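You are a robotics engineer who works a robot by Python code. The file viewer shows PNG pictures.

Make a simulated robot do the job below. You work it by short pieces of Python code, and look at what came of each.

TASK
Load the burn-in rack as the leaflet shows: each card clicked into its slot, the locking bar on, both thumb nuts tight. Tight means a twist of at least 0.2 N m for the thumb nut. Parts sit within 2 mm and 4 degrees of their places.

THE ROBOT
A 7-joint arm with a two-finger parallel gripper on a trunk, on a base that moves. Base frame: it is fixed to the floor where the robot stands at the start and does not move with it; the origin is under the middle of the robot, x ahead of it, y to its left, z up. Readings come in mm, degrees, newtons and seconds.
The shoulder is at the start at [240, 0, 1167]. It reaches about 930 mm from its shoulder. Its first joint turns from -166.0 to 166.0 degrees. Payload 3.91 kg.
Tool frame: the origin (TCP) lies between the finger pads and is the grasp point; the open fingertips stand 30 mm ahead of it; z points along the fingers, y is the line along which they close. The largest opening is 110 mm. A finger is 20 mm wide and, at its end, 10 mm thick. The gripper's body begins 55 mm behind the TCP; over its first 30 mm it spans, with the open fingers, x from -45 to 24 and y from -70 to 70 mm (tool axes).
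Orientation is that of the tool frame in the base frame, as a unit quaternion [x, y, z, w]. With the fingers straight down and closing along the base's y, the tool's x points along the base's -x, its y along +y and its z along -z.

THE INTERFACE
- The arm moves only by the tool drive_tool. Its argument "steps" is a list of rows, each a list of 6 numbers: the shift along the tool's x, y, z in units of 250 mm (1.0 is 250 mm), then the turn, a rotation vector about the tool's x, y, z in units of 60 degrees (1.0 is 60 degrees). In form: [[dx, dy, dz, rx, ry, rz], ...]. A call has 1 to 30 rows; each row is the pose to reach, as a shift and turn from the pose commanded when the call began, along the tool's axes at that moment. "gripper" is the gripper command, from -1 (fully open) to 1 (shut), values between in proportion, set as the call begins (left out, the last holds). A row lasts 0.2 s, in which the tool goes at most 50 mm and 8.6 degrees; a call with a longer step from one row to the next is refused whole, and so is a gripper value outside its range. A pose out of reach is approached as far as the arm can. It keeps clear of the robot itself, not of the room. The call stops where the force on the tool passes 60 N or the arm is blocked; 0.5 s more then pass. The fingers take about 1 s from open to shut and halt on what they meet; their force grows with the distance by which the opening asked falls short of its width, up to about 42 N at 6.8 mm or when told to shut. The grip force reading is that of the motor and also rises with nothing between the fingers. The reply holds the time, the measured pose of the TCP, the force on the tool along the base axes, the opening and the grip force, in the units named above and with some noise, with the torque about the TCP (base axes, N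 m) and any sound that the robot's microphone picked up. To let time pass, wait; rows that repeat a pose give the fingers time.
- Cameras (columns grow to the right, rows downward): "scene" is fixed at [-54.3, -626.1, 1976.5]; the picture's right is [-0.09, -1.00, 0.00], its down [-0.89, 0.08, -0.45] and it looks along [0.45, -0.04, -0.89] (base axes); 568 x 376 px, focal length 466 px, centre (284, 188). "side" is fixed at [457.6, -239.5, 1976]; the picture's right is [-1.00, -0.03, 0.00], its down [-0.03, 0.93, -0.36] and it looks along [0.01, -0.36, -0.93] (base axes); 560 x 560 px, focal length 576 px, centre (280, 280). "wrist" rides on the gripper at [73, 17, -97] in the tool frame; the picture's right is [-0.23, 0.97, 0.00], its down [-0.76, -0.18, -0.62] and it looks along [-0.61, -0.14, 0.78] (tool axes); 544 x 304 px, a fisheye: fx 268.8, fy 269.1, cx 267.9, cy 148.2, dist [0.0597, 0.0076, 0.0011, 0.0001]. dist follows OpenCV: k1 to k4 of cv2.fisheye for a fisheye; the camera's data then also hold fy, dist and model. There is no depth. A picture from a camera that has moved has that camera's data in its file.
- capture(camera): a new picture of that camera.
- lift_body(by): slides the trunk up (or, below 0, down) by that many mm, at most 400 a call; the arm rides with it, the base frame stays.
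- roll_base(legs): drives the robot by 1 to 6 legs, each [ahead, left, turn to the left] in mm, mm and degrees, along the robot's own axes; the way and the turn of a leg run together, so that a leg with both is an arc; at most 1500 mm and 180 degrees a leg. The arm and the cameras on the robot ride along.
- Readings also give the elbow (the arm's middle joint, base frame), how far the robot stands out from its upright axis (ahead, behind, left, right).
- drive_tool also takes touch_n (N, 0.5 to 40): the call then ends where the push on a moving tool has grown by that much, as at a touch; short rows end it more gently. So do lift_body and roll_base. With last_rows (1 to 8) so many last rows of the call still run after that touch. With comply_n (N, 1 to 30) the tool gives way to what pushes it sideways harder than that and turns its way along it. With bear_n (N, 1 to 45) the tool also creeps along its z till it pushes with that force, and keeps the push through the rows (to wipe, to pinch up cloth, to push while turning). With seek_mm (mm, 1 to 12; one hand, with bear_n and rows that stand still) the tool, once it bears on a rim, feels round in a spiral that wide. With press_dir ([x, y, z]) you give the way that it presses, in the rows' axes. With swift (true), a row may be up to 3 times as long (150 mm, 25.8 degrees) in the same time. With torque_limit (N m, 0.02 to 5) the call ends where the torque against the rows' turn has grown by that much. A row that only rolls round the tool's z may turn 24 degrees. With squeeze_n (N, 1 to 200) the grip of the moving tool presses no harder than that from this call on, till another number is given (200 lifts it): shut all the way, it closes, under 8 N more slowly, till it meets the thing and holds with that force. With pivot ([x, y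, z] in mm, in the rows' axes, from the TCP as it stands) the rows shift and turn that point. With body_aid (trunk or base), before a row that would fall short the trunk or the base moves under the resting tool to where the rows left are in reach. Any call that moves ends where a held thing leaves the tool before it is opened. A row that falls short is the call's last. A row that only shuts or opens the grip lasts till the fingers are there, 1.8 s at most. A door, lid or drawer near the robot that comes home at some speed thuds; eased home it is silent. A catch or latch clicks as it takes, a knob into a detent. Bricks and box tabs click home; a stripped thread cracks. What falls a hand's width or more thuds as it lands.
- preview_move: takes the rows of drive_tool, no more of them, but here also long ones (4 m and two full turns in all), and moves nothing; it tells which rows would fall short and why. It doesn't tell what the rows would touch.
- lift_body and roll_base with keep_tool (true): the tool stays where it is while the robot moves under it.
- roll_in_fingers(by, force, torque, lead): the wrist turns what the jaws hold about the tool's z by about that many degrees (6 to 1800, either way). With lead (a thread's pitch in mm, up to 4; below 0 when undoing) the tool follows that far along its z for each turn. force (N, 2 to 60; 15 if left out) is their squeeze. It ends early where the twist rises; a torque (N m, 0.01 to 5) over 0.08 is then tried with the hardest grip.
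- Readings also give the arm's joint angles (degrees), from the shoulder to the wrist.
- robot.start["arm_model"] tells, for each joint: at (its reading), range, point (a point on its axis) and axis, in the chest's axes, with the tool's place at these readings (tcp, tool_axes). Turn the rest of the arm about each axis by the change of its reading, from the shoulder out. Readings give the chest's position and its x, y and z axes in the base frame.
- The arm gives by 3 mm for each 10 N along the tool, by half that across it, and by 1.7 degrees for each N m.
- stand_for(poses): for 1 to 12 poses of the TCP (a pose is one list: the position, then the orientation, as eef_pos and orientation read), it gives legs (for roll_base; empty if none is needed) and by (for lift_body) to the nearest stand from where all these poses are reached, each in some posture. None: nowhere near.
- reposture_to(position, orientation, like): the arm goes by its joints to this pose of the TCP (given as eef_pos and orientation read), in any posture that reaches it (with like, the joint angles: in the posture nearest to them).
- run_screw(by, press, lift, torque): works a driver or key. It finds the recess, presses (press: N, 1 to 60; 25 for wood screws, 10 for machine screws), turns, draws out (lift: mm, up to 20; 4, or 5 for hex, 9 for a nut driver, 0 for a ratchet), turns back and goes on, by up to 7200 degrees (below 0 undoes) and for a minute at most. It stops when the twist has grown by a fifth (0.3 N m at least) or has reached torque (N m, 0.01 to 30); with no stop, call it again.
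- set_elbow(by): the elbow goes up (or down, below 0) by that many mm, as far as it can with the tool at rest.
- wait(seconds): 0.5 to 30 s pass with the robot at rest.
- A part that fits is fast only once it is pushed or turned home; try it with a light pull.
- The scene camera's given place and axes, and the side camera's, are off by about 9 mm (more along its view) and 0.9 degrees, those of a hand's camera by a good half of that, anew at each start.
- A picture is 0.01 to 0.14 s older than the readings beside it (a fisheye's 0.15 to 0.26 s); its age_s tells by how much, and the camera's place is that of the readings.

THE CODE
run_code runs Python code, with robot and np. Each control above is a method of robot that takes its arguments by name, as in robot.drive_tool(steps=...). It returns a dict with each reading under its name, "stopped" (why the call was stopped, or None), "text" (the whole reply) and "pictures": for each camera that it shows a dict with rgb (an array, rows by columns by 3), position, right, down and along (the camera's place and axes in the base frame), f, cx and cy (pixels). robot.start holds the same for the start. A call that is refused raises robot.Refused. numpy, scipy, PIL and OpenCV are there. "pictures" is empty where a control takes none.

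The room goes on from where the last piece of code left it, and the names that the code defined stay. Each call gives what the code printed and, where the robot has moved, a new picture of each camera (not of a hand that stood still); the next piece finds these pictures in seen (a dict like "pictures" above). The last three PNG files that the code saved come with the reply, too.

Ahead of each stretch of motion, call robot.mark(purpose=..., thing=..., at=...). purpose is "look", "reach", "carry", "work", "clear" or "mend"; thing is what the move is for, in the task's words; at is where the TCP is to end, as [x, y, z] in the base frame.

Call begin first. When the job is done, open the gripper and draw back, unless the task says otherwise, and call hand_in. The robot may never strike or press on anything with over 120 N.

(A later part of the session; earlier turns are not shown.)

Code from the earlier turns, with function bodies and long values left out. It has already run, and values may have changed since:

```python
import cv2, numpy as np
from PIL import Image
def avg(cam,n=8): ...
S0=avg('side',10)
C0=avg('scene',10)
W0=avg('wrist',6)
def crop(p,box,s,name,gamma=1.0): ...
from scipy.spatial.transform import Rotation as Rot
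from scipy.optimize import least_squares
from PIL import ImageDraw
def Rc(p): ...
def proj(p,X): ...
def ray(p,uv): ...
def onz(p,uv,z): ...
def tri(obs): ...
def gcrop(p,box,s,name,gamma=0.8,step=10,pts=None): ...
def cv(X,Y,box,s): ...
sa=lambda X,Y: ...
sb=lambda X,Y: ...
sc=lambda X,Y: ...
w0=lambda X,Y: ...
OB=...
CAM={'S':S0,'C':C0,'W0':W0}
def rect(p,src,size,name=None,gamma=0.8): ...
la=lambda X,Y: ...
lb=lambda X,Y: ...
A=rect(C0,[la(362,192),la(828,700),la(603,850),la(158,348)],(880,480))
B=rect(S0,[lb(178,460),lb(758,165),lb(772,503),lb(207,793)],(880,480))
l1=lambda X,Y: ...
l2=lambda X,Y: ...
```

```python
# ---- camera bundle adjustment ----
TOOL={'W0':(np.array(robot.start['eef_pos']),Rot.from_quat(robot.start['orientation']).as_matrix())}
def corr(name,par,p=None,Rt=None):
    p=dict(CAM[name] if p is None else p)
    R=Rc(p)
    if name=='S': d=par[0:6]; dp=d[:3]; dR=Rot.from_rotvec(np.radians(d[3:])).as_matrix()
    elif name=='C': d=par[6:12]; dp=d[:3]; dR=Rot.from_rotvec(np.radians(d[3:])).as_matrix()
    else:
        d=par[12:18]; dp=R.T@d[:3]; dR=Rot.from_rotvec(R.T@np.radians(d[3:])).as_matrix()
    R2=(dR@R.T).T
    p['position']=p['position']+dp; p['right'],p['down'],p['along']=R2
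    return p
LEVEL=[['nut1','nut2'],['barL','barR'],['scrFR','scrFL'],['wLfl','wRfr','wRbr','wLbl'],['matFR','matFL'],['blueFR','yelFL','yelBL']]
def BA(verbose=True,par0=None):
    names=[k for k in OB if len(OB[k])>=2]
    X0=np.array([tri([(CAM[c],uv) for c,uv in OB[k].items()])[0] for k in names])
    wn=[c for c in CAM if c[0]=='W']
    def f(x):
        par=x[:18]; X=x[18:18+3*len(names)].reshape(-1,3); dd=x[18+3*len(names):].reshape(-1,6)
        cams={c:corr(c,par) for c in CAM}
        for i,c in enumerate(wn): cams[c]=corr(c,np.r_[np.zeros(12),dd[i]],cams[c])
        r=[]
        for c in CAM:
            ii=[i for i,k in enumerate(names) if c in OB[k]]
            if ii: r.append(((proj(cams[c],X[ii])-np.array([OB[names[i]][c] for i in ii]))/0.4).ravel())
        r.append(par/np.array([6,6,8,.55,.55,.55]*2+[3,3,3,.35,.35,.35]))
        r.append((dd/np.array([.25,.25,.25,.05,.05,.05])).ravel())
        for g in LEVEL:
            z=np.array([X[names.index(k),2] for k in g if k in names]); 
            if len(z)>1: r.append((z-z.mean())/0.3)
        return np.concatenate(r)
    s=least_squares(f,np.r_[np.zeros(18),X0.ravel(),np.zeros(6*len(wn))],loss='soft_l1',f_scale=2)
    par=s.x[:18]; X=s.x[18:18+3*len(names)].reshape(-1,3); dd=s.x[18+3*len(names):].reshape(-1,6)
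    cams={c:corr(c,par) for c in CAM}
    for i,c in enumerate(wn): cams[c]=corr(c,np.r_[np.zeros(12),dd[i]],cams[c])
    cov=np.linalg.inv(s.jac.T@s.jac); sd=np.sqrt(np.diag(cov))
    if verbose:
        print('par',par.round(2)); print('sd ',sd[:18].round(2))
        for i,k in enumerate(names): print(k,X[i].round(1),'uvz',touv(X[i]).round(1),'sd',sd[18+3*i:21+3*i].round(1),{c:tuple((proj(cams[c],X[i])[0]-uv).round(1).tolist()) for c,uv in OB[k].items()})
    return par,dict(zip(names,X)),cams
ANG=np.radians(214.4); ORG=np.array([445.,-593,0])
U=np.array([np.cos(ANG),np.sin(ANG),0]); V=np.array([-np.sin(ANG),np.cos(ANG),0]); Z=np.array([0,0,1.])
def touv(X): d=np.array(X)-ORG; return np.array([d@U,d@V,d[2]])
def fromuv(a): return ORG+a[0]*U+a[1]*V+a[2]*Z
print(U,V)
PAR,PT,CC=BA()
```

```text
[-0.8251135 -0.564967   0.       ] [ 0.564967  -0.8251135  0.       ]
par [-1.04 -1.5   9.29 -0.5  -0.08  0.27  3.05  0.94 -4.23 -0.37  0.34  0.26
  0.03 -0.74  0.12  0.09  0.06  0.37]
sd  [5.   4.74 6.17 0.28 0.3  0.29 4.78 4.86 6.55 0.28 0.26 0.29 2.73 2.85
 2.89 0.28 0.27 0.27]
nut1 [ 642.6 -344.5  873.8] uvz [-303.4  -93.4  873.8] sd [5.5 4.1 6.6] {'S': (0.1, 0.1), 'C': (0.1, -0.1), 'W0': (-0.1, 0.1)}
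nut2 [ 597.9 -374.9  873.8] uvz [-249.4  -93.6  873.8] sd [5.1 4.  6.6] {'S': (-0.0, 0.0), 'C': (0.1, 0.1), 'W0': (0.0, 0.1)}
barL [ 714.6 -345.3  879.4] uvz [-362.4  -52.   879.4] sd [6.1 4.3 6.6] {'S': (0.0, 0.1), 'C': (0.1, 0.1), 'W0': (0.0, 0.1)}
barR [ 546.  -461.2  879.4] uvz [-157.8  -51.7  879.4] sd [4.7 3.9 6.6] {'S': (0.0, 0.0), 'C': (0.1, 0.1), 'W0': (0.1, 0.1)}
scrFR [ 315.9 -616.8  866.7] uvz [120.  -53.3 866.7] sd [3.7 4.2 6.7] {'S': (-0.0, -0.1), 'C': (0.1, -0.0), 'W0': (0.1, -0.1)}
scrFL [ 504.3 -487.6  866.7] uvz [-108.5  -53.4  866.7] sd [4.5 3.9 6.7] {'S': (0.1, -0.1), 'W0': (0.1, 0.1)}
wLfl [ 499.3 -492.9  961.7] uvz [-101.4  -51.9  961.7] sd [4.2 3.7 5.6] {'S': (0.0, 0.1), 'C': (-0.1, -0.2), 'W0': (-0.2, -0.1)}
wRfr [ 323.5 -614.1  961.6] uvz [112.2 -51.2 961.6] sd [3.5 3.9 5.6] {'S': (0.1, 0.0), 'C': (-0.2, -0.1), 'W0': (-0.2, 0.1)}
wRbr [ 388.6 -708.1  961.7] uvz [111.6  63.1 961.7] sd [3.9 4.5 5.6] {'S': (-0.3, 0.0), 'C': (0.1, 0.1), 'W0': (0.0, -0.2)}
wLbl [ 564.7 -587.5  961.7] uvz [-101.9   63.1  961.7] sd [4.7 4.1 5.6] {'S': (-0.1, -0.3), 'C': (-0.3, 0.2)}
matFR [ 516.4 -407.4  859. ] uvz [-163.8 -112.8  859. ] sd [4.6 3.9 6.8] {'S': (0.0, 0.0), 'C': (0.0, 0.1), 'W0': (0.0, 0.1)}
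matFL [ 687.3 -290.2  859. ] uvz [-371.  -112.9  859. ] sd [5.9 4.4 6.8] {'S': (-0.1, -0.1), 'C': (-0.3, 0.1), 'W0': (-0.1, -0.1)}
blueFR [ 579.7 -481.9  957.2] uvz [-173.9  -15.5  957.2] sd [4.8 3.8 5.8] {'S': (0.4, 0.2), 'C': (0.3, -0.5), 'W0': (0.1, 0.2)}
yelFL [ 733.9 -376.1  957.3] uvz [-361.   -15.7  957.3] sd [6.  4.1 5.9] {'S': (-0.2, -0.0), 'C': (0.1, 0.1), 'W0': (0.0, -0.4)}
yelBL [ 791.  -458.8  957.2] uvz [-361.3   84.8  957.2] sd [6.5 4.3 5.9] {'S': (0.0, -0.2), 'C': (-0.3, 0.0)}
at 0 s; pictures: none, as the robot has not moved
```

```python
from scipy.spatial.transform import Slerp
R_FRONT=np.column_stack([-V,np.cross(-Z,-V),-Z])
def Ryaw(psi,tu=0,tv=0):
    return Rot.from_rotvec(np.radians(tu*U+tv*V)).as_matrix()@Rot.from_rotvec([0,0,np.radians(psi)]).as_matrix()@R_FRONT
LAST=robot.start; LOG=[]
def pose(r=None):
    r=LAST if r is None else r
    return np.array(r['eef_pos'],float),Rot.from_quat(r['orientation']).as_matrix()
def att(R):
    x=R[:,0]; psi=np.degrees(np.arctan2(x@U,-x@V)); z=-R[:,2]
    return np.array([psi,np.degrees(np.arcsin(-z@V)),np.degrees(np.arcsin(z@U))])
def show(r):
    p,R=pose(r); F=np.array(r['wrist_force']); T=np.array(r['wrist_torque'])
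    print('t',r['t'],'uvz',touv(p).round(2),'yaw,tu,tv',att(R).round(2),'F(uvz)',np.round([F@U,F@V,F[2]],1),'T',np.round([T@U,T@V,T[2]],2),'w',r['gripper_width'],'g',r['grasp_force'],'stopped',r['stopped'])
    print('   joints',r['joint angles'],'elbow',r['elbow'])
    ex=[l for l in r['text'].split('\n') if not any(l.startswith(k) for k in ['t:','eef_pos','orientation','wrist_','gripper_width','grasp_force','joint angles','elbow','trunk travel','robot x','stands out','chest '])]
    if ex: print('   ',ex)
def rows_from(poses,base=None):
    p0,R0=pose() if base is None else base
    rows=[];prev=np.zeros(3)
    for p,R in poses:
        rv=Rot.from_matrix(R0.T@R).as_rotvec(); n=np.linalg.norm(rv)
        if n>2.5:
            alt=rv*(1-2*np.pi/n)
            if np.linalg.norm(alt-prev)<np.linalg.norm(rv-prev): rv=alt
        prev=rv
        rows.append([float(a) for a in np.r_[R0.T@(p-p0)/250,np.degrees(rv)/60]])
    return rows
def path(wps,vmax=40,wmax=7.8,blend=25,start=None,ease=True,nmin=2):
    """wps: list of [u,v,z,yaw(,tu,tv)]; smooth path from the present pose"""
    p0,R0=pose() if start is None else start
    a0=np.r_[touv(p0),att(R0)]
    W=[np.r_[w,np.zeros(6-len(w))].astype(float) for w in wps]
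    while a0[3]-W[0][3]>185: a0[3]-=360
    while a0[3]-W[0][3]<-185: a0[3]+=360
    W=[a0]+W
    pts=[W[0]]
    for i in range(1,len(W)-1):
        A,B,C=W[i-1],W[i],W[i+1]
        la_=max(np.linalg.norm((B-A)[:3]),1e-6); lc=max(np.linalg.norm((C-B)[:3]),1e-6)
        b=blend[i-1] if hasattr(blend,'__len__') else blend
        s=B+(A-B)*min(0.5,b/la_); e=B+(C-B)*min(0.5,b/lc)
        for t in np.linspace(0,1,15): pts.append((1-t)**2*s+2*t*(1-t)*B+t*t*e)
    pts.append(W[-1]); pts=np.array(pts)
    d=np.diff(pts,axis=0); c=np.maximum(np.linalg.norm(d[:,:3],axis=1)/vmax,np.linalg.norm(d[:,3:],axis=1)/wmax)+1e-9
    cs=np.r_[0,np.cumsum(c)]; T=cs[-1]
    if ease:
        n=max(nmin,int(np.ceil(T+1.6))); w=np.minimum(1,np.minimum((np.arange(n)+1)/2.0,(n-np.arange(n))/2.6-0.1))
        while T/w.sum()*w.max()>1.0:
            n+=1; w=np.minimum(1,np.minimum((np.arange(n)+1)/2.0,(n-np.arange(n))/2.6-0.1))
    else:
        n=max(1,int(np.ceil(T-1e-6))); w=np.ones(n)
    ts=np.cumsum(w)/w.sum()*T
    Q=np.array([np.interp(ts,cs,pts[:,j]) for j in range(6)]).T
    return [(fromuv(q[:3]),Ryaw(*q[3:])) for q in Q]
def G(w): return float(np.clip(1-w/55.,-1,1))
def drive(poses,base=None,**kw):
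    global LAST
    r=robot.drive_tool(steps=rows_from(poses,base),**kw); LAST=r; LOG.append(r); show(r); return r
def go(wps,vmax=40,wmax=7.8,blend=25,ease=True,**kw):
    return drive(path(wps,vmax,wmax,blend,ease=ease),**kw)
def mark(purpose,thing,a): robot.mark(purpose=purpose,thing=thing,at=[float(x) for x in fromuv(a[:3]).round(1)])
def snap(name,n=4):
    robot.capture(camera='wrist'); q=avg('wrist',n); CAM[name]=q; TOOL[name]=pose(); return q
print(att(pose()[1]))
ps=path([[-60,-15,1105,0]])
print(len(ps)); print(robot.preview_move(steps=rows_from(ps+path([[-267,27,1050,0],[-267,27,990,0]],start=ps[-1])))['text'])
mark('reach','red card',[-60,-15,1105])
r=drive(ps)
W1=snap('W1',6)
gcrop(W1,(0,0,544,304),2.5,'a.png',step=20)
```

```text
[55.6         0.09455099 -0.0647404 ]
9
every row is in reach
t 2.4 uvz [ -60.96  -15.22 1103.4 ] yaw,tu,tv [-0.09 -0.11  0.2 ] F(uvz) [ 0.2 -0.8  0.4] T [ 0.02 -0.    0.  ] w 110.1 g 0.0 stopped None
   joints [27.6, 101.4, 82.8, 74.6, 80.8, 100.0, 132.0] elbow [536.5, -193.0, 1242.6]
    ["joints allow a turn about the tool's z of: [40.0, -310.0]"]
at 2 s; pictures: scene, wrist, side, a.png
```

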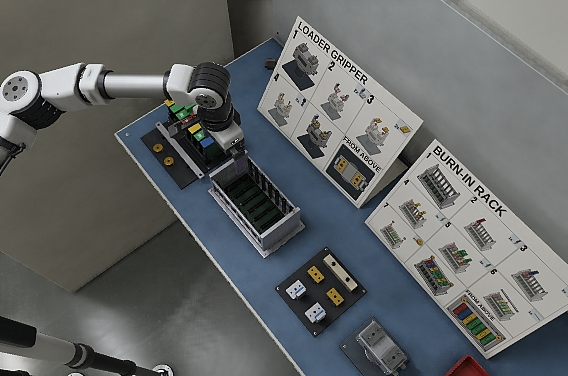

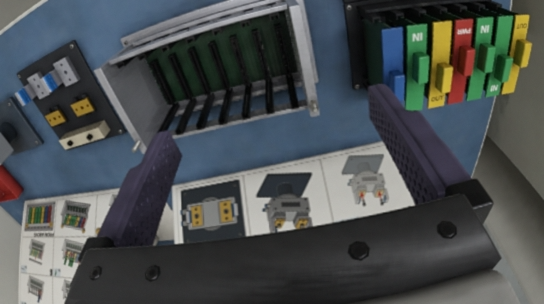

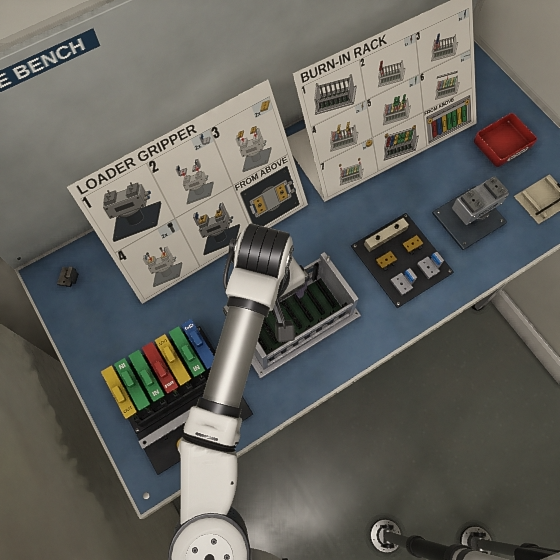

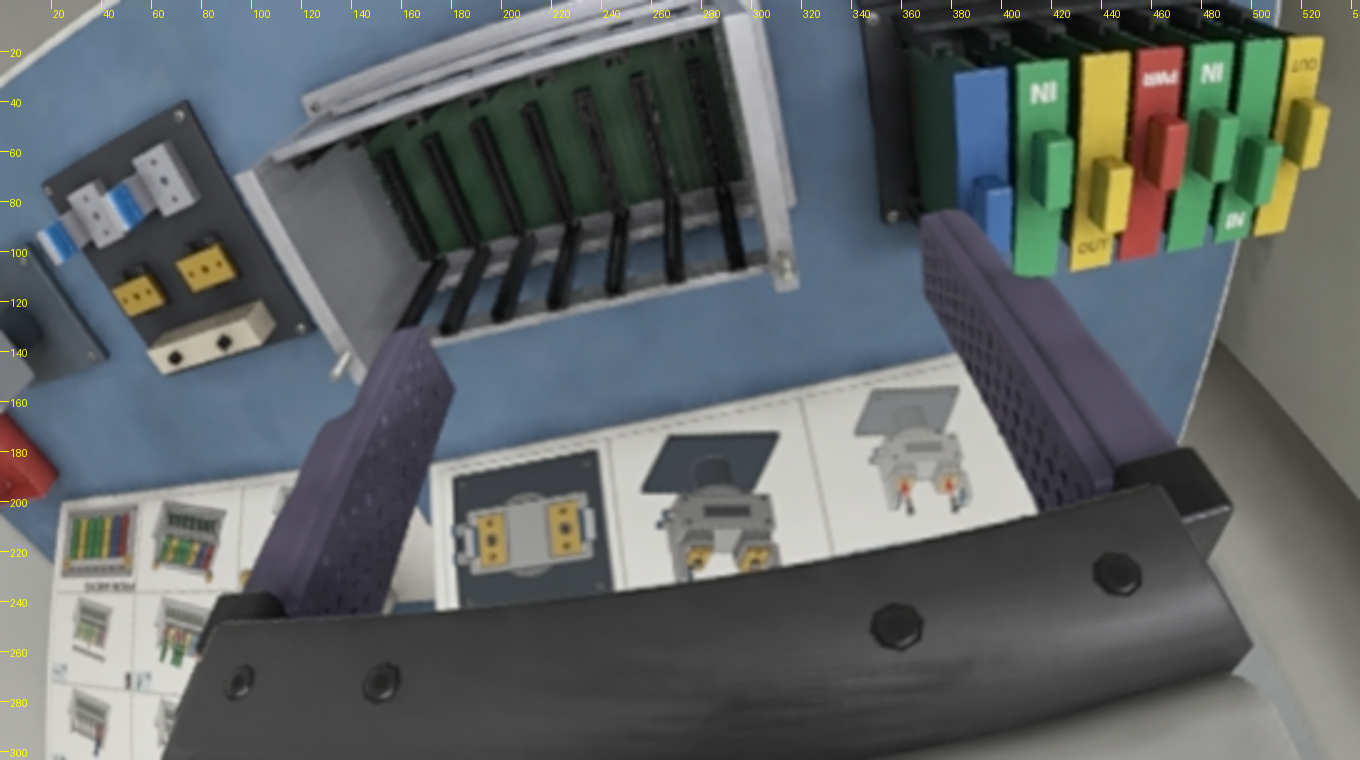

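```python
gcrop(W1,(85,0,225,160),8,'a.png',gamma=0.6)
gcrop(W1,(200,0,330,125),9,'b.png',gamma=0.6)
gcrop(W1,(335,0,540,120),7,'c.png',gamma=0.7)
```

```text
at 2 s; pictures: a.png, b.png, c.png
```

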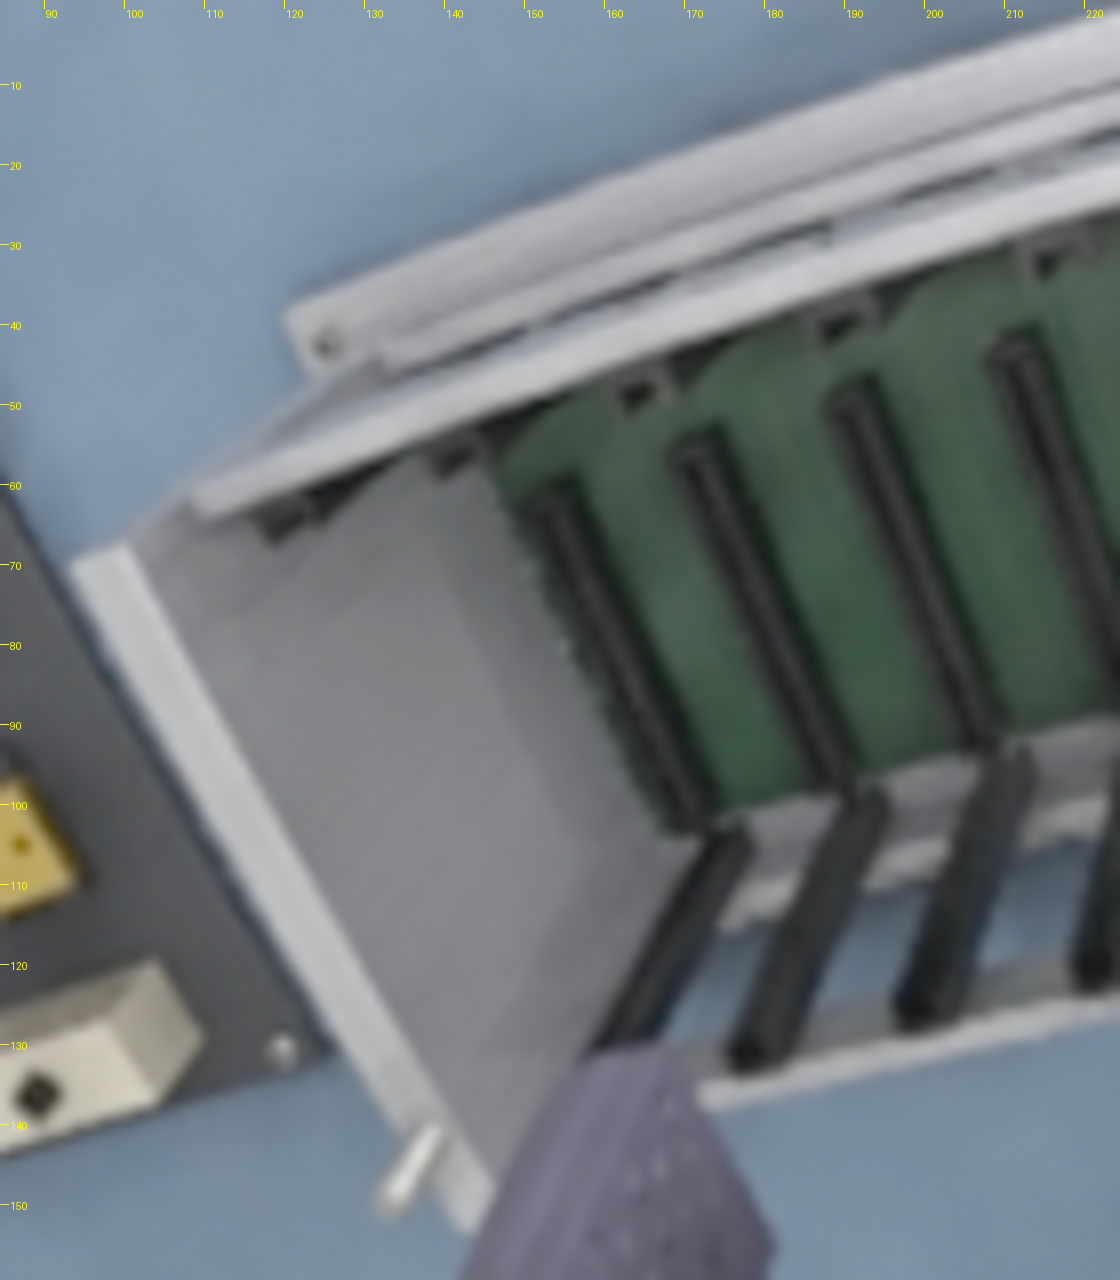

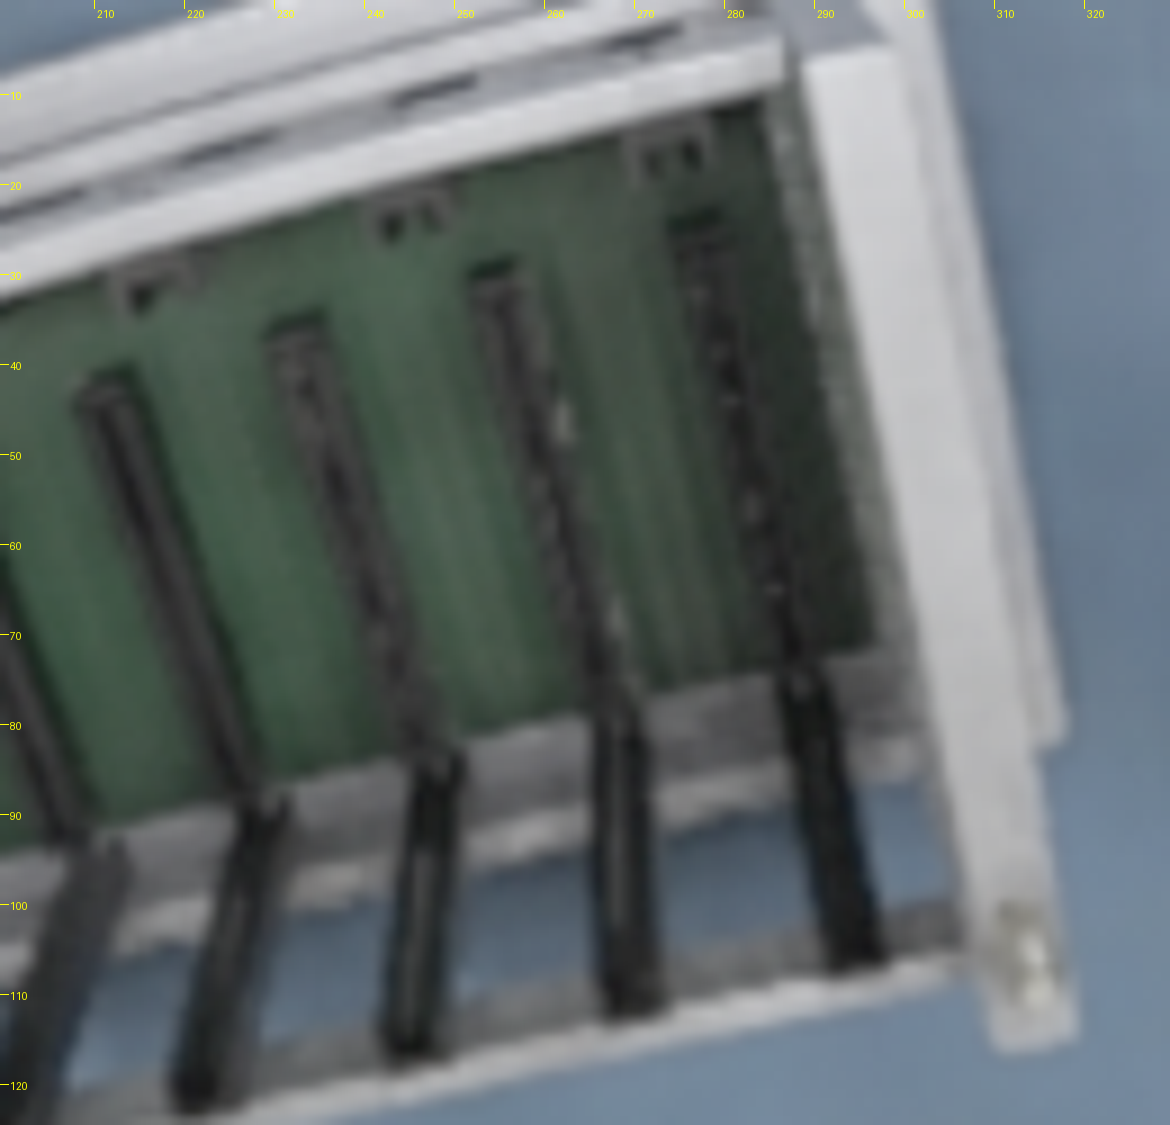

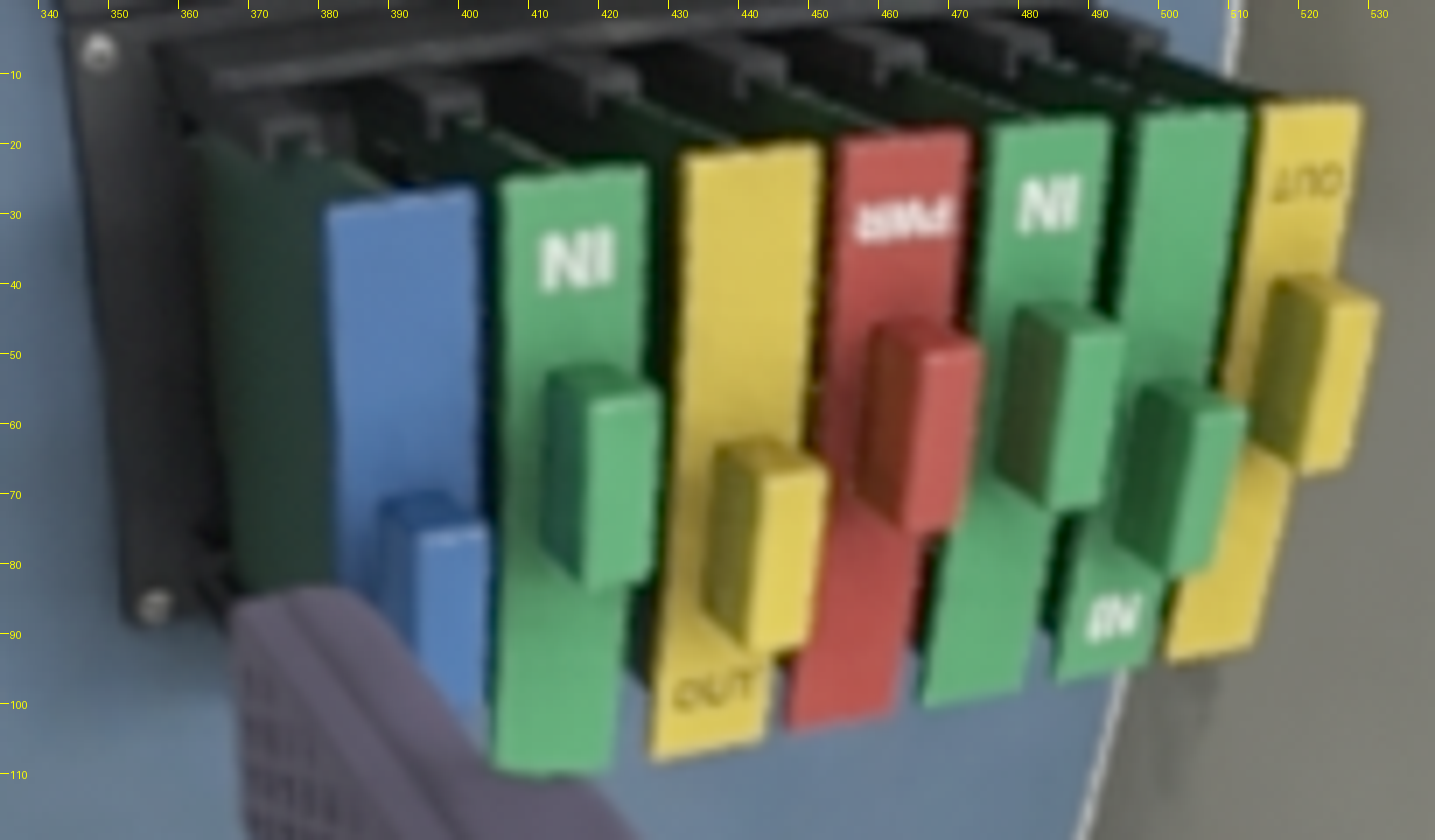

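```python
wa=lambda X,Y:cv(X,Y,(85,0),8); wb=lambda X,Y:cv(X,Y,(200,0),9); wc=lambda X,Y:cv(X,Y,(335,0),7)
def add(k,c,uv): OB.setdefault(k,{})[c]=np.array(uv,float)
add('scrFR','W1',wa(326,345)); add('wRfr','W1',wa(69,565))
add('wRfl','W1',wa(128,541)); add('wRfl','S',sa(1078,448)); add('wRfl','W0',w0(198,257))
add('wLfl','W1',wb(895,45)); add('wLfr','W1',wb(803,66)); add('wLfr','S',sa(374,882))
add('wLbl','W1',wb(1081,1037)); add('wLbr','W1',wb(993,1055)); add('wLbr','S',sa(117,481)); add('wLbr','W0',w0(498,762))
add('blueFR','W1',wc(326,208)); add('yelFL','W1',wc(1362,101)); add('yelBL','W1',wc(1253,645))
add('mscrFR','W1',wc(99,51)); add('mscrFR','S',sb(919,460)); add('mscrFR','C',sc(467,590))
add('mscrBR','W1',wc(154,606)); add('mscrBR','S',sb(727,131)); add('mscrBR','W0',w0(632,722)); 
add('redFR','W1',wc(838,139)); add('redFR','S',sb(585,541))
add('redFL','W1',wc(971,128)); add('redFL','S',sb(508,587))
add('redBR','W1',wc(785,733)); add('redBR','S',sb(402,222))
add('redBL','W1',wc(894,715)); add('redBL','S',sb(327,266))
add('g6hFR','W1',wc(590,400)); add('g6hFR','S',sb(689,342))
add('g6hFL','W1',wc(660,390)); add('g6hFL','S',sb(657,360))
add('g6hBR','W1',wc(585,592)); add('g6hBR','S',sb(637,245))
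add('y1hFR','W1',wc(1325,305)); add('y1hFR','S',sb(206,629))
add('y1hBR','W1',wc(1297,478)); add('y1hBR','S',sb(152,531))
add('studR','W1',wa(390,1207)); add('studR','S',sa(862,88));add('studR','C',sc(982,826))
add('studL','W1',wb(1038,990)); add('studL','S',sa(130,528));add('studL','C',sc(668,484))
LEVEL=[['nut1','nut2'],['barL','barR'],['scrFR','scrFL'],['wLfl','wRfr','wRbr','wLbl','wRfl','wLfr','wLbr'],['matFR','matFL'],['blueFR','yelFL','yelBL','redFR','redFL','redBR','redBL'],['mscrFR','mscrBR'],['g6hFR','g6hFL','g6hBR','y1hFR','y1hBR'],['studR','studL']]
PAR,PT,CC=BA()
```

```text
par [-1.77 -7.57  7.14 -0.36  0.18  0.16 -2.65  0.26 -5.17 -0.42  0.37  0.16
 -3.24 -3.46 -2.22  0.3  -0.05  0.59]
sd  [4.39 4.78 4.64 0.22 0.24 0.27 4.13 4.23 5.4  0.23 0.23 0.28 1.7  2.57
 2.54 0.13 0.18 0.25]
nut1 [ 636.1 -347.8  873.5] uvz [-296.2  -94.3  873.5] sd [2.8 2.5 4.5] {'S': (0.1, 0.1), 'C': (0.1, -0.1), 'W0': (-0.0, 0.0)}
nut2 [ 591.5 -378.1  873.5] uvz [-242.3  -94.6  873.5] sd [2.5 2.2 4.5] {'S': (0.0, 0.1), 'C': (0.1, 0.1), 'W0': (0.0, 0.1)}
barL [ 708.  -348.8  878.9] uvz [-354.9  -52.9  878.9] sd [3.2 2.7 4.4] {'S': (0.0, 0.1), 'C': (0.2, 0.1), 'W0': (0.1, 0.1)}
barR [ 539.6 -464.1  878.9] uvz [-150.9  -53.   878.9] sd [2.1 1.8 4.4] {'S': (0.0, 0.0), 'C': (0.1, 0.0), 'W0': (0.1, 0.0)}
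scrFR [ 309.5 -619.2  865.8] uvz [126.6 -54.9 865.8] sd [1.  1.  4.3] {'S': (-0.0, -0.1), 'C': (0.1, -0.0), 'W0': (0.1, -0.0), 'W1': (-0.0, -0.1)}
scrFL [ 498.  -490.4  865.8] uvz [-101.7  -54.7  865.8] sd [1.9 1.7 4.3] {'S': (0.0, -0.1), 'W0': (0.1, -0.0)}
wLfl [ 493.5 -496.   960.9] uvz [-94.8 -52.7 960.9] sd [1.6 1.6 3.9] {'S': (-0.0, 0.1), 'C': (0.0, -0.4), 'W0': (-0.3, -0.0), 'W1': (-0.0, -0.1)}
wRfr [ 317.2 -616.9  960.9] uvz [118.9 -52.5 960.9] sd [0.9 1.  3.9] {'S': (0.3, -0.1), 'C': (-0.0, -0.1), 'W0': (-0.4, 0.1), 'W1': (0.3, -0.3)}
wRbr [ 382.2 -710.5  961. ] uvz [118.3  61.5 961. ] sd [1.2 1.1 3.9] {'S': (-0.1, -0.0), 'C': (0.1, 0.1), 'W0': (0.1, -0.1)}
wLbl [ 558.6 -589.9  960.9] uvz [-95.5  61.6 960.9] sd [1.8 1.6 3.9] {'S': (-0.3, -0.1), 'C': (-0.5, 0.1), 'W1': (-0.2, 0.1)}
matFR [ 510.1 -410.3  858.7] uvz [-156.9 -114.   858.7] sd [2.1 1.9 4.5] {'S': (0.0, 0.1), 'C': (0.0, 0.0), 'W0': (-0.0, 0.1)}
matFL [ 680.7 -293.8  858.8] uvz [-363.6 -113.7  858.8] sd [3.2 2.8 4.5] {'S': (-0.1, -0.2), 'C': (-0.2, 0.1), 'W0': (-0.0, -0.1)}
blueFR [ 573.8 -485.1  956.6] uvz [-167.2  -16.3  956.6] sd [2.  1.9 3.9] {'S': (0.3, 0.2), 'C': (0.4, -0.7), 'W0': (0.1, 0.4), 'W1': (-0.1, -0.1)}
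yelFL [ 727.2 -379.3  956.7] uvz [-353.5  -16.9  956.7] sd [3.  2.7 3.9] {'S': (-0.1, 0.2), 'C': (0.1, 0.1), 'W0': (0.3, -0.4), 'W1': (-0.1, 0.2)}
yelBL [ 783.8 -461.3  956.7] uvz [-353.9   82.7  956.7] sd [3.2 2.7 3.9] {'S': (0.0, 0.3), 'C': (-0.6, 0.1), 'W1': (-0.2, 0.5)}
wRfl [ 325.4 -611.5  960.8] uvz [109.1 -52.4 960.8] sd [0.9 1.  3.9] {'W1': (-0.2, -0.2), 'S': (-0.3, 0.0), 'W0': (-0.2, 0.3)}
wLfr [ 486.2 -501.3  960.9] uvz [-85.8 -52.4 960.9] sd [1.6 1.5 3.9] {'W1': (-0.1, 0.0), 'S': (-0.1, 0.1)}
wLbr [ 550.2 -595.7  960.9] uvz [-85.2  61.7 960.9] sd [1.8 1.6 3.9] {'W1': (0.1, 0.1), 'S': (0.1, -0.2), 'W0': (0.2, -0.3)}
mscrFR [ 566.  -482.2  864. ] uvz [-162.5  -23.1  864. ] sd [2.1 1.8 4.6] {'W1': (0.1, -0.2), 'S': (0.2, -0.1), 'C': (0.3, -0.1)}
mscrBR [ 628.5 -574.6  864. ] uvz [-161.8   88.5  864. ] sd [2.4 2.  4.6] {'W1': (-0.2, 0.3), 'S': (-0.2, 0.5), 'W0': (0.0, -0.1)}
redFR [ 640.2 -438.9  956.6] uvz [-248.1  -16.9  956.6] sd [2.4 2.2 3.9] {'W1': (0.3, 0.1), 'S': (0.4, -0.1)}
redFL [ 659.4 -425.9  956.7] uvz [-271.4  -16.8  956.7] sd [2.6 2.3 3.9] {'W1': (-0.2, 0.1), 'S': (-0.2, 0.3)}
redBR [ 696.9 -520.4  956.6] uvz [-248.8   82.4  956.6] sd [2.6 2.3 3.9] {'W1': (0.0, 0.1), 'S': (0.1, 0.1)}
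redBL [ 715.3 -508.1  956.7] uvz [-271.    82.7  956.7] sd [2.8 2.4 3.9] {'W1': (-0.0, -0.0), 'S': (-0.0, 0.0)}
g6hFR [ 616.6 -489.3  970.5] uvz [-200.2   11.4  970.5] sd [2.2 2.  3.9] {'W1': (0.2, -0.2), 'S': (0.1, -0.7)}
g6hFL [ 625.3 -483.3  970.6] uvz [-210.8   11.4  970.6] sd [2.3 2.1 3.9] {'W1': (-0.2, -0.2), 'S': (-0.4, -0.2)}
g6hBR [ 633.4 -513.5  970.6] uvz [-200.3   40.8  970.6] sd [2.3 2.  3.9] {'W1': (-0.2, -0.3), 'S': (-0.5, -0.3)}
y1hFR [ 730.2 -411.4  970.5] uvz [-337.9   11.2  970.5] sd [3.  2.6 3.9] {'W1': (0.4, 0.0), 'S': (0.3, -0.2)}
y1hBR [ 747.7 -435.2  970.6] uvz [-338.9   40.8  970.6] sd [3.  2.6 3.9] {'W1': (-0.0, -0.2), 'S': (-0.1, -0.2)}
studR [ 377.1 -693.6  978.7] uvz [112.9  44.7 978.7] sd [1.1 1.2 3.9] {'W1': (0.4, 0.2), 'S': (0.2, 0.3), 'C': (0.1, 1.0)}
studL [ 544.3 -578.   978.5] uvz [-90.4  43.8 978.5] sd [1.7 1.7 3.9] {'W1': (0.1, 0.3), 'S': (0.3, 0.1), 'C': (-0.6, -0.0)}
at 2 s; pictures: none, as the robot has not moved
```

```python
mark('reach','red card',[-260,26,1030])
r=go([[-260,26,1075,0],[-260,26,1030,0]],blend=45,gripper=G(22))
W2=snap('W2',6)
p=corr('W2',PAR)
gcrop(W2,(130,0,420,260),4.5,'a.png',pts=proj(p,[PT[k] for k in PT]))
```

```text
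t 4.3 uvz [-260.64   25.03 1028.5 ] yaw,tu,tv [-0.09 -0.15 -0.21] F(uvz) [-0.6  0.   0. ] T [-0.01 -0.01  0.02] w 21.9 g 0.0 stopped None
   joints [13.8, 95.2, 86.8, 66.3, 86.3, 95.1, 155.3] elbow [580.6, -120.6, 1201.9]
    ["joints allow a turn about the tool's z of: [10.0, -330.0]"]
at 4 s; pictures: scene, wrist, side, a.png
```

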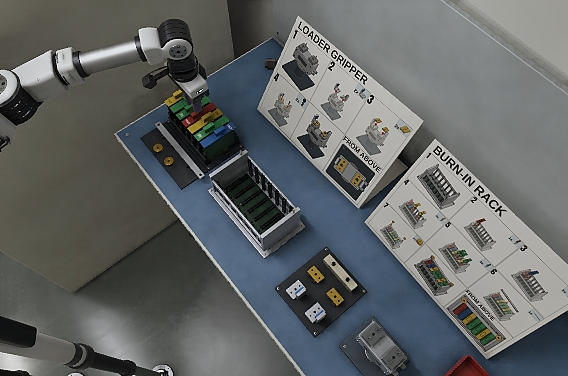

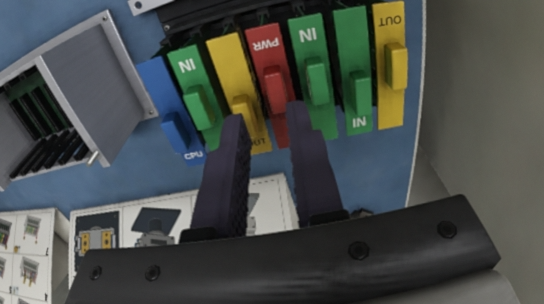

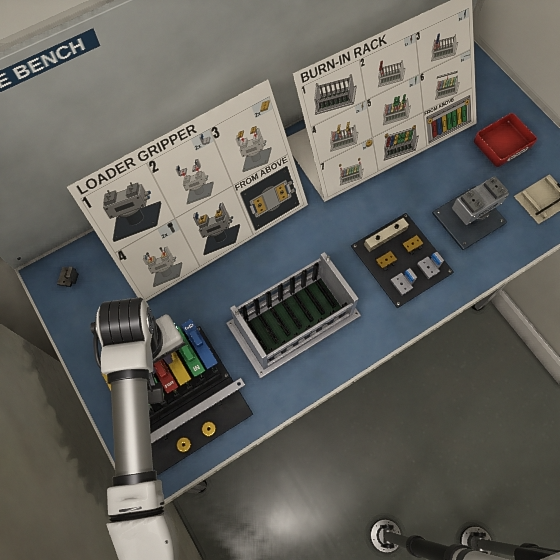

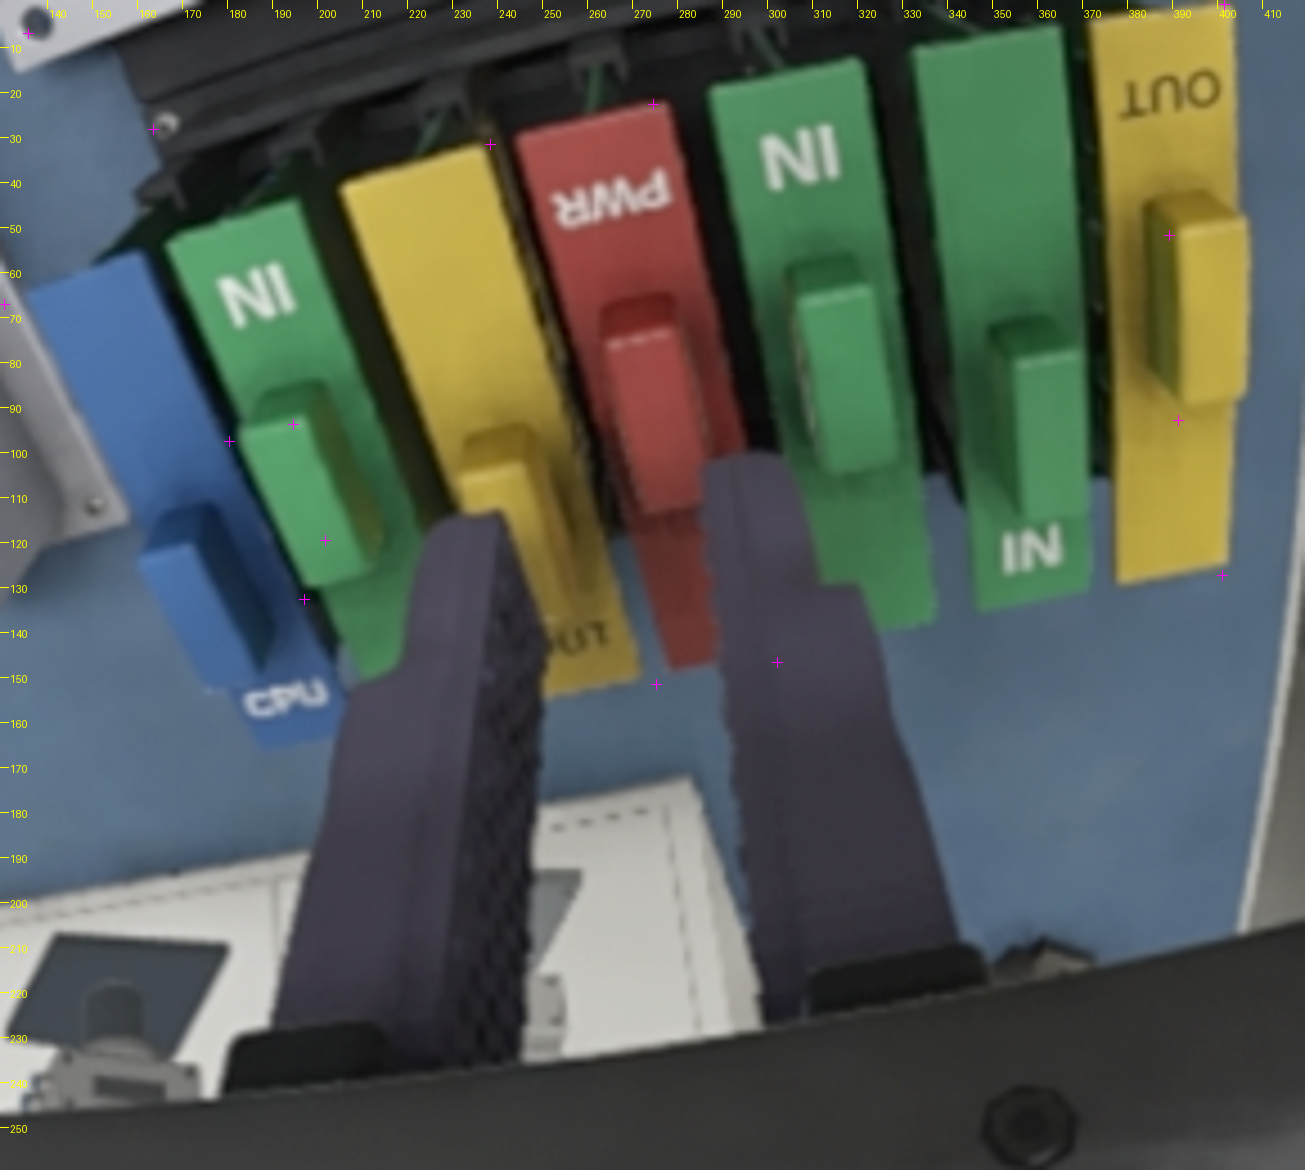

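```python
w2=lambda X,Y:cv(X,Y,(130,0),4.5)
for k,xy in {'barR':(36,21),'mscrFR':(165,124),'redFR':(516,135),'redFL':(668,100),'redBR':(671,670),'yelBL':(1228,564),'g6hFR':(238,431),'g6hFL':(306,415),'g6hBR':(303,587),'y1hFR':(1180,228),'y1hBR':(1180,405),'blueFR':(27,293),
  'redhFR':(604,342),'redhFL':(674,328),'redhBR':(641,515),'scrBL':(96,504)}.items(): add(k,'W2',w2(*xy))
add('scrBL','S',sa(85,627))
add('redhFR','W1',wc(920,353)); add('redhFL','W1',wc(983,341)); add('redhBR','W1',wc(905,537))
LEVEL[2].append('scrBL'); LEVEL[7]+=['redhFR','redhFL','redhBR']
# finger corners: (camera, side, opening, uv)
FING=[('W2',-1,21.9,w2(502,510)),('W2',1,21.9,w2(703,462)),('W1',-1,110.1,wa(668,1043)),('W1',1,110.1,wc(232,608))]
def BA(verbose=True):
    names=[k for k in OB if len(OB[k])>=2]
    X0=np.array([PT[k] if k in PT else tri([(CAM[c],uv) for c,uv in OB[k].items()])[0] for k in names])
    used=[c for c in CAM if any(c in OB[k] for k in names)]
    wn=[c for c in used if c[0]=='W']; N=len(names)
    idx={c:[i for i,k in enumerate(names) if c in OB[k]] for c in used}
    uvs={c:np.array([OB[names[i]][c] for i in idx[c]]) for c in used}
    def unpack(x):
        par=x[:18]; X=x[18:18+3*N].reshape(-1,3); dd=x[18+3*N:-3].reshape(-1,6)
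        c0={c:corr(c,par) for c in used}; cams=dict(c0)
        for i,c in enumerate(wn): cams[c]=corr(c,np.r_[np.zeros(12),dd[i]],cams[c])
        return par,X,dd,c0,cams,x[-3:]
    def fres(c0,fp):
        return [proj(c0[c],TOOL[c][0]+TOOL[c][1]@np.array([10+fp[0],sg*(w/2+fp[1]),29+fp[2]]))[0]-uv for c,sg,w,uv in FING]
    def f(x):
        par,X,dd,c0,cams,fp=unpack(x); r=[]
        for c in used: r.append(((proj(cams[c],X[idx[c]])-uvs[c])/0.4).ravel())
        r.append(par/np.array([6,6,8,.55,.55,.55]*2+[3,3,3,.35,.35,.35]))
        r.append((dd/np.array([.2,.2,.2,.04,.04,.04])).ravel())
        r.append(np.ravel(fres(c0,fp))/0.8); r.append(fp/np.array([1.5,.5,1.5]))
        for g in LEVEL:
            z=np.array([X[names.index(k),2] for k in g if k in names]); 
            if len(z)>1: r.append((z-z.mean())/0.3)
        return np.concatenate(r)
    s=least_squares(f,np.r_[PAR,X0.ravel(),np.zeros(6*len(wn)+3)],loss='soft_l1',f_scale=2)
    par,X,dd,c0,cams,fp=unpack(s.x)
    cov=np.linalg.inv(s.jac.T@s.jac); sd=np.sqrt(np.diag(cov))
    print('par',par.round(2)); print('sd ',sd[:18].round(2)); print('finger',fp.round(2),np.round(fres(c0,fp),1).tolist()); print('dd',dict(zip(wn,dd.round(2).tolist())))
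    if verbose:
        for i,k in enumerate(names): print(k,'uvz',touv(X[i]).round(1),'sd',sd[18+3*i:21+3*i].round(1),{c:tuple((proj(cams[c],X[i])[0]-uv).round(1).tolist()) for c,uv in OB[k].items() if np.abs(proj(cams[c],X[i])[0]-uv).max()>0.55})
    return par,dict(zip(names,X)),cams
PAR,PT,CC=BA()
```

```text
par [ 0.77 -4.1  11.92 -0.27  0.24  0.34 -4.04  0.16 -0.04 -0.44  0.46  0.32
  0.64 -7.05 -0.52  0.22 -0.09  0.38]
sd  [3.79 3.66 2.45 0.19 0.19 0.12 3.76 4.19 4.44 0.22 0.22 0.15 0.46 1.21
 1.43 0.09 0.09 0.1 ]
finger [ 0.38  0.93 -0.25] [[0.6, -0.0], [-0.3, 1.3], [-0.3, -1.6], [0.1, 0.1]]
dd {'W0': [-0.03, 0.06, -0.05, -0.01, 0.01, -0.02], 'W1': [0.01, -0.25, 0.14, 0.04, -0.01, 0.03], 'W2': [-0.0, 0.14, -0.09, -0.03, 0.0, -0.01]}
nut1 uvz [-301.9  -96.   865.4] sd [1.1 1.  2.2] {}
nut2 uvz [-247.4  -96.   865.4] sd [1.  0.9 2.2] {}
barL uvz [-361.   -54.5  871.8] sd [1.1 1.1 1.9] {}
barR uvz [-154.8  -54.6  871.9] sd [0.7 0.8 1.9] {}
scrFR uvz [125.7 -54.8 857.8] sd [0.7 0.8 2. ] {}
scrFL uvz [-105.4  -55.3  857.8] sd [0.9 0.9 2. ] {}
wLfl uvz [-98.5 -53.3 954.4] sd [0.6 0.7 1.8] {}
wRfr uvz [117.7 -52.4 954.5] sd [0.7 0.7 1.8] {'W0': (-0.6, 0.2)}
wRbr uvz [116.5  62.7 954.5] sd [0.8 0.9 1.8] {}
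wLbl uvz [-99.5  62.3 954.4] sd [0.7 0.8 1.8] {}
matFR uvz [-161.1 -115.4  850.4] sd [1.  0.9 2.3] {}
matFL uvz [-369.9 -115.7  850.4] sd [1.2 1.1 2.3] {}
blueFR uvz [-172.4  -16.1  948.6] sd [0.6 0.8 1.7] {'C': (0.5, -0.8)}
yelFL uvz [-360.6  -17.5  948.9] sd [0.9 1.  1.7] {}
yelBL uvz [-361.    83.1  948.8] sd [0.8 1.  1.7] {}
wRfl uvz [107.8 -52.4 954.4] sd [0.7 0.7 1.8] {}
wLfr uvz [-89.4 -52.9 954.4] sd [0.6 0.7 1.8] {}
wLbr uvz [-89.2  62.4 954.4] sd [0.6 0.8 1.8] {}
mscrFR uvz [-166.8  -23.2  856. ] sd [0.6 0.8 1.9] {}
mscrBR uvz [-166.5   89.4  856. ] sd [0.8 0.9 1.9] {}
redFR uvz [-254.8  -16.9  948.6] sd [0.6 0.8 1.7] {}
redFL uvz [-277.2  -16.8  948.9] sd [0.7 0.8 1.7] {'W1': (-0.6, 0.4)}
redBR uvz [-255.2   83.2  948.7] sd [0.6 0.9 1.7] {}
redBL uvz [-277.4   83.6  948.8] sd [0.8 1.  1.7] {}
g6hFR uvz [-204.8   10.8  964.8] sd [0.6 0.8 1.7] {'S': (0.4, -0.8)}
g6hFL uvz [-215.8   11.   964.8] sd [0.6 0.8 1.7] {}
g6hBR uvz [-204.3   39.7  965.1] sd [0.6 0.9 1.7] {'W1': (-0.7, -0.8), 'W2': (0.6, 0.2)}
y1hFR uvz [-344.2   10.5  964.7] sd [0.8 0.9 1.7] {'W1': (1.0, 0.1)}
y1hBR uvz [-344.2   39.2  964.7] sd [0.8 1.  1.7] {'W1': (0.1, -0.8), 'S': (0.7, -0.1)}
studR uvz [111.1  45.8 972.9] sd [0.7 1.  2. ] {'C': (0.1, 0.9)}
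studL uvz [-94.4  44.  972.7] sd [0.7 0.9 2. ] {'C': (-0.7, -0.1)}
redhFR uvz [-261.    11.1  964.6] sd [0.6 0.9 1.7] {'W1': (0.7, 0.2)}
redhFL uvz [-271.2   11.   964.9] sd [0.7 0.9 1.7] {'W1': (-0.2, 0.9)}
redhBR uvz [-259.9   39.8  965.1] sd [0.6 0.9 1.7] {'W1': (-1.0, -0.2)}
scrBL uvz [-106.2   63.4  857.7] sd [0.7 1.1 2. ] {'S': (-0.1, 0.7)}
at 4 s; pictures: none, as the robot has not moved
```

```python
for i in range(6):
    r=robot.capture(camera='wrist'); p=r['pictures']['wrist']; print(p['position'],p['along'],p['right'],p['age_s'])
print(r['taken'])
for c in ['W0','W1','W2']:
    p0,R0=TOOL[c]; print(c,(R0.T@(CAM[c]['position']-p0)).round(2),(Rc(CAM[c])@R0).round(4).tolist())
print(LAST['text'])
print(seen['wrist']['position'])
```

```text
[ 647.2 -396.7 1127. ] [ 0.2208 -0.5822 -0.7825] [ 0.9334  0.359  -0.0038] 0.184
[ 647.2 -396.7 1127. ] [ 0.2208 -0.5822 -0.7825] [ 0.9334  0.359  -0.0038] 0.184
[ 647.2 -396.7 1127. ] [ 0.2208 -0.5822 -0.7825] [ 0.9334  0.359  -0.0038] 0.184
[ 647.2 -396.7 1127. ] [ 0.2208 -0.5822 -0.7825] [ 0.9334  0.359  -0.0038] 0.184
[ 647.2 -396.7 1127. ] [ 0.2208 -0.5822 -0.7825] [ 0.9334  0.359  -0.0038] 0.184
[ 647.2 -396.7 1127. ] [ 0.2208 -0.5822 -0.7825] [ 0.9334  0.359  -0.0038] 0.184

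W0 [ 72.5   16.11 -96.43] [[-0.2286, 0.9735, -0.0022], [-0.7618, -0.1803, -0.6222], [-0.6061, -0.1405, 0.7828]]
W1 [ 71.84  17.04 -98.21] [[-0.2269, 0.9739, 0.0026], [-0.7622, -0.1759, -0.623], [-0.6063, -0.1433, 0.7823]]
W2 [ 73.05  16.62 -98.37] [[-0.2295, 0.9733, -0.0004], [-0.7605, -0.1796, -0.624], [-0.6074, -0.1429, 0.7814]]
t: 4.3
eef_pos: [674.2, -466.4, 1028.5]
orientation: [0.467, 0.884, -0.001, -0.002]
wrist_force: [0.5, 0.3, 0.0]
wrist_torque: [0.0, 0.01, 0.02]
gripper_width: 21.9
grasp_force: 0.0
joint angles: [13.8, 95.2, 86.8, 66.3, 86.3, 95.1, 155.3]
elbow: [580.6, -120.6, 1201.9]
joints allow a turn about the tool's z of: [10.0, -330.0]
trunk travel left (down, up): [-682.0, 0.0]
robot x, y, heading: [-0.9, 2.9, 0.0]
stands out: [734.0, 340.0, 340.0, 518.0]
chest position: [139.6, -0.4, 1165.2]
chest axes: [[1.0, 0.0, -0.0001], [0.0, 1.0, 0.0], [0.0001, 0.0, 1.0]]
[ 647.2 -396.7 1127. ]
at 4 s; pictures: none, as the robot has not moved
```

```python
TC=np.array([72.6,17.0,-97.4])
M=np.mean([Rc(CAM[c])@TOOL[c][1] for c in ['W0','W1','W2']],0); u_,_,v_=np.linalg.svd(M); RCT=u_@v_
def campose(p):
    R=Rc(p).T@RCT; return p['position']-R@TC,R
def pose(r=None):
    if r is not None: return np.array(r['eef_pos'],float),Rot.from_quat(r['orientation']).as_matrix()
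    return campose(robot.capture(camera='wrist')['pictures']['wrist'])
DIFF=[]
def show(r):
    p,R=pose(r); F=np.array(r['wrist_force']); T=np.array(r['wrist_torque']); p2,R2=pose()
    DIFF.append(np.r_[R2.T@(p-p2),np.degrees(Rot.from_matrix(R2.T@R).as_rotvec())])
    print('t',r['t'],'uvz',touv(p2).round(2),att(R2).round(2),'(read',touv(p).round(1),') F(uvz)',np.round([F@U,F@V,F[2]],1),'T',np.round([T@U,T@V,T[2]],2),'w',r['gripper_width'],'g',r['grasp_force'],'stopped',r['stopped'])
    ex=[l for l in r['text'].split('\n') if not any(l.startswith(k) for k in ['t:','eef_pos','orientation','wrist_','gripper_width','grasp_force','joint angles','elbow','trunk travel','robot x','stands out','chest ','joints allow'])]
    print('   joints',r['joint angles'],'elbow',r['elbow'],'chest z',r['chest position'][2],ex)
for c in ['W0','W1','W2']:
    TOOL[c]=campose(CAM[c]); print(c,touv(TOOL[c][0]).round(2),att(TOOL[c][1]).round(2))
PAR,PT,CC=BA(False)
for k in ['redFR','redFL','redBR','redBL','redhFR','redhFL','redhBR','wLfl','wRbr']: print(k,touv(PT[k]).round(1))
FS=FING; FING=[]; p_,P_,C_=BA(False); FING=FS
for k in ['redFR','redFL','redBR','redBL','redhFR','redhFL','redhBR','wLfl','wRbr']: print(k,touv(P_[k]).round(1))
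```

```text
W0 [  23.68 -234.39 1230.85] [ 5.558e+01 -4.000e-02 -1.000e-02]
W1 [ -60.86  -14.51 1104.19] [-0.01 -0.15  0.06]
W2 [-260.19   24.69 1029.56] [-0.16 -0.08 -0.2 ]
par [ 0.55 -4.59 12.09 -0.26  0.24  0.33 -3.94  0.07 -0.02 -0.44  0.46  0.31
  0.31 -6.49 -0.77  0.25 -0.09  0.39]
sd  [3.79 3.68 2.45 0.2  0.19 0.12 3.75 4.19 4.44 0.22 0.22 0.15 0.46 1.21
 1.43 0.09 0.09 0.1 ]
finger [ 0.56  0.9  -0.19] [[0.1, -0.6], [-0.6, 0.7], [0.2, -0.7], [0.4, 0.5]]
dd {'W0': [-0.03, 0.05, -0.06, -0.0, 0.01, -0.02], 'W1': [0.03, -0.25, 0.14, 0.04, -0.01, 0.03], 'W2': [-0.01, 0.15, -0.09, -0.03, 0.0, -0.01]}
redFR [-254.4  -16.8  949.2]
redFL [-276.8  -16.7  949.5]
redBR [-254.9   83.3  949.3]
redBL [-277.    83.7  949.4]
redhFR [-260.6   11.3  965.2]
redhFL [-270.8   11.1  965.5]
redhBR [-259.6   40.   965.7]
wLfl [-98.2 -53.2 955. ]
wRbr [116.7  62.7 955.1]
par [ 0.09 -4.29 12.65 -0.28  0.24  0.39 -4.08 -0.11  0.52 -0.45  0.45  0.37
 -0.   -6.33 -1.59  0.24 -0.05  0.33]
sd  [3.88 3.9  3.68 0.2  0.19 0.13 3.8  4.2  4.9  0.22 0.22 0.15 1.16 2.47
 2.58 0.11 0.11 0.11]
finger [0. 0. 0.] []
dd {'W0': [-0.02, 0.04, -0.05, -0.0, 0.01, -0.02], 'W1': [0.04, -0.19, 0.16, 0.03, -0.01, 0.04], 'W2': [-0.02, 0.12, -0.11, -0.02, -0.0, -0.01]}
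redFR [-254.2  -17.2  950. ]
redFL [-276.6  -17.2  950.3]
redBR [-254.8   82.8  950.1]
redBL [-276.9   83.2  950.2]
redhFR [-260.4   10.8  966. ]
redhFL [-270.7   10.6  966.3]
redhBR [-259.4   39.5  966.5]
wLfl [-98.  -53.5 955.9]
wRbr [116.7  62.6 956. ]
at 4 s; pictures: none, as the robot has not moved
```

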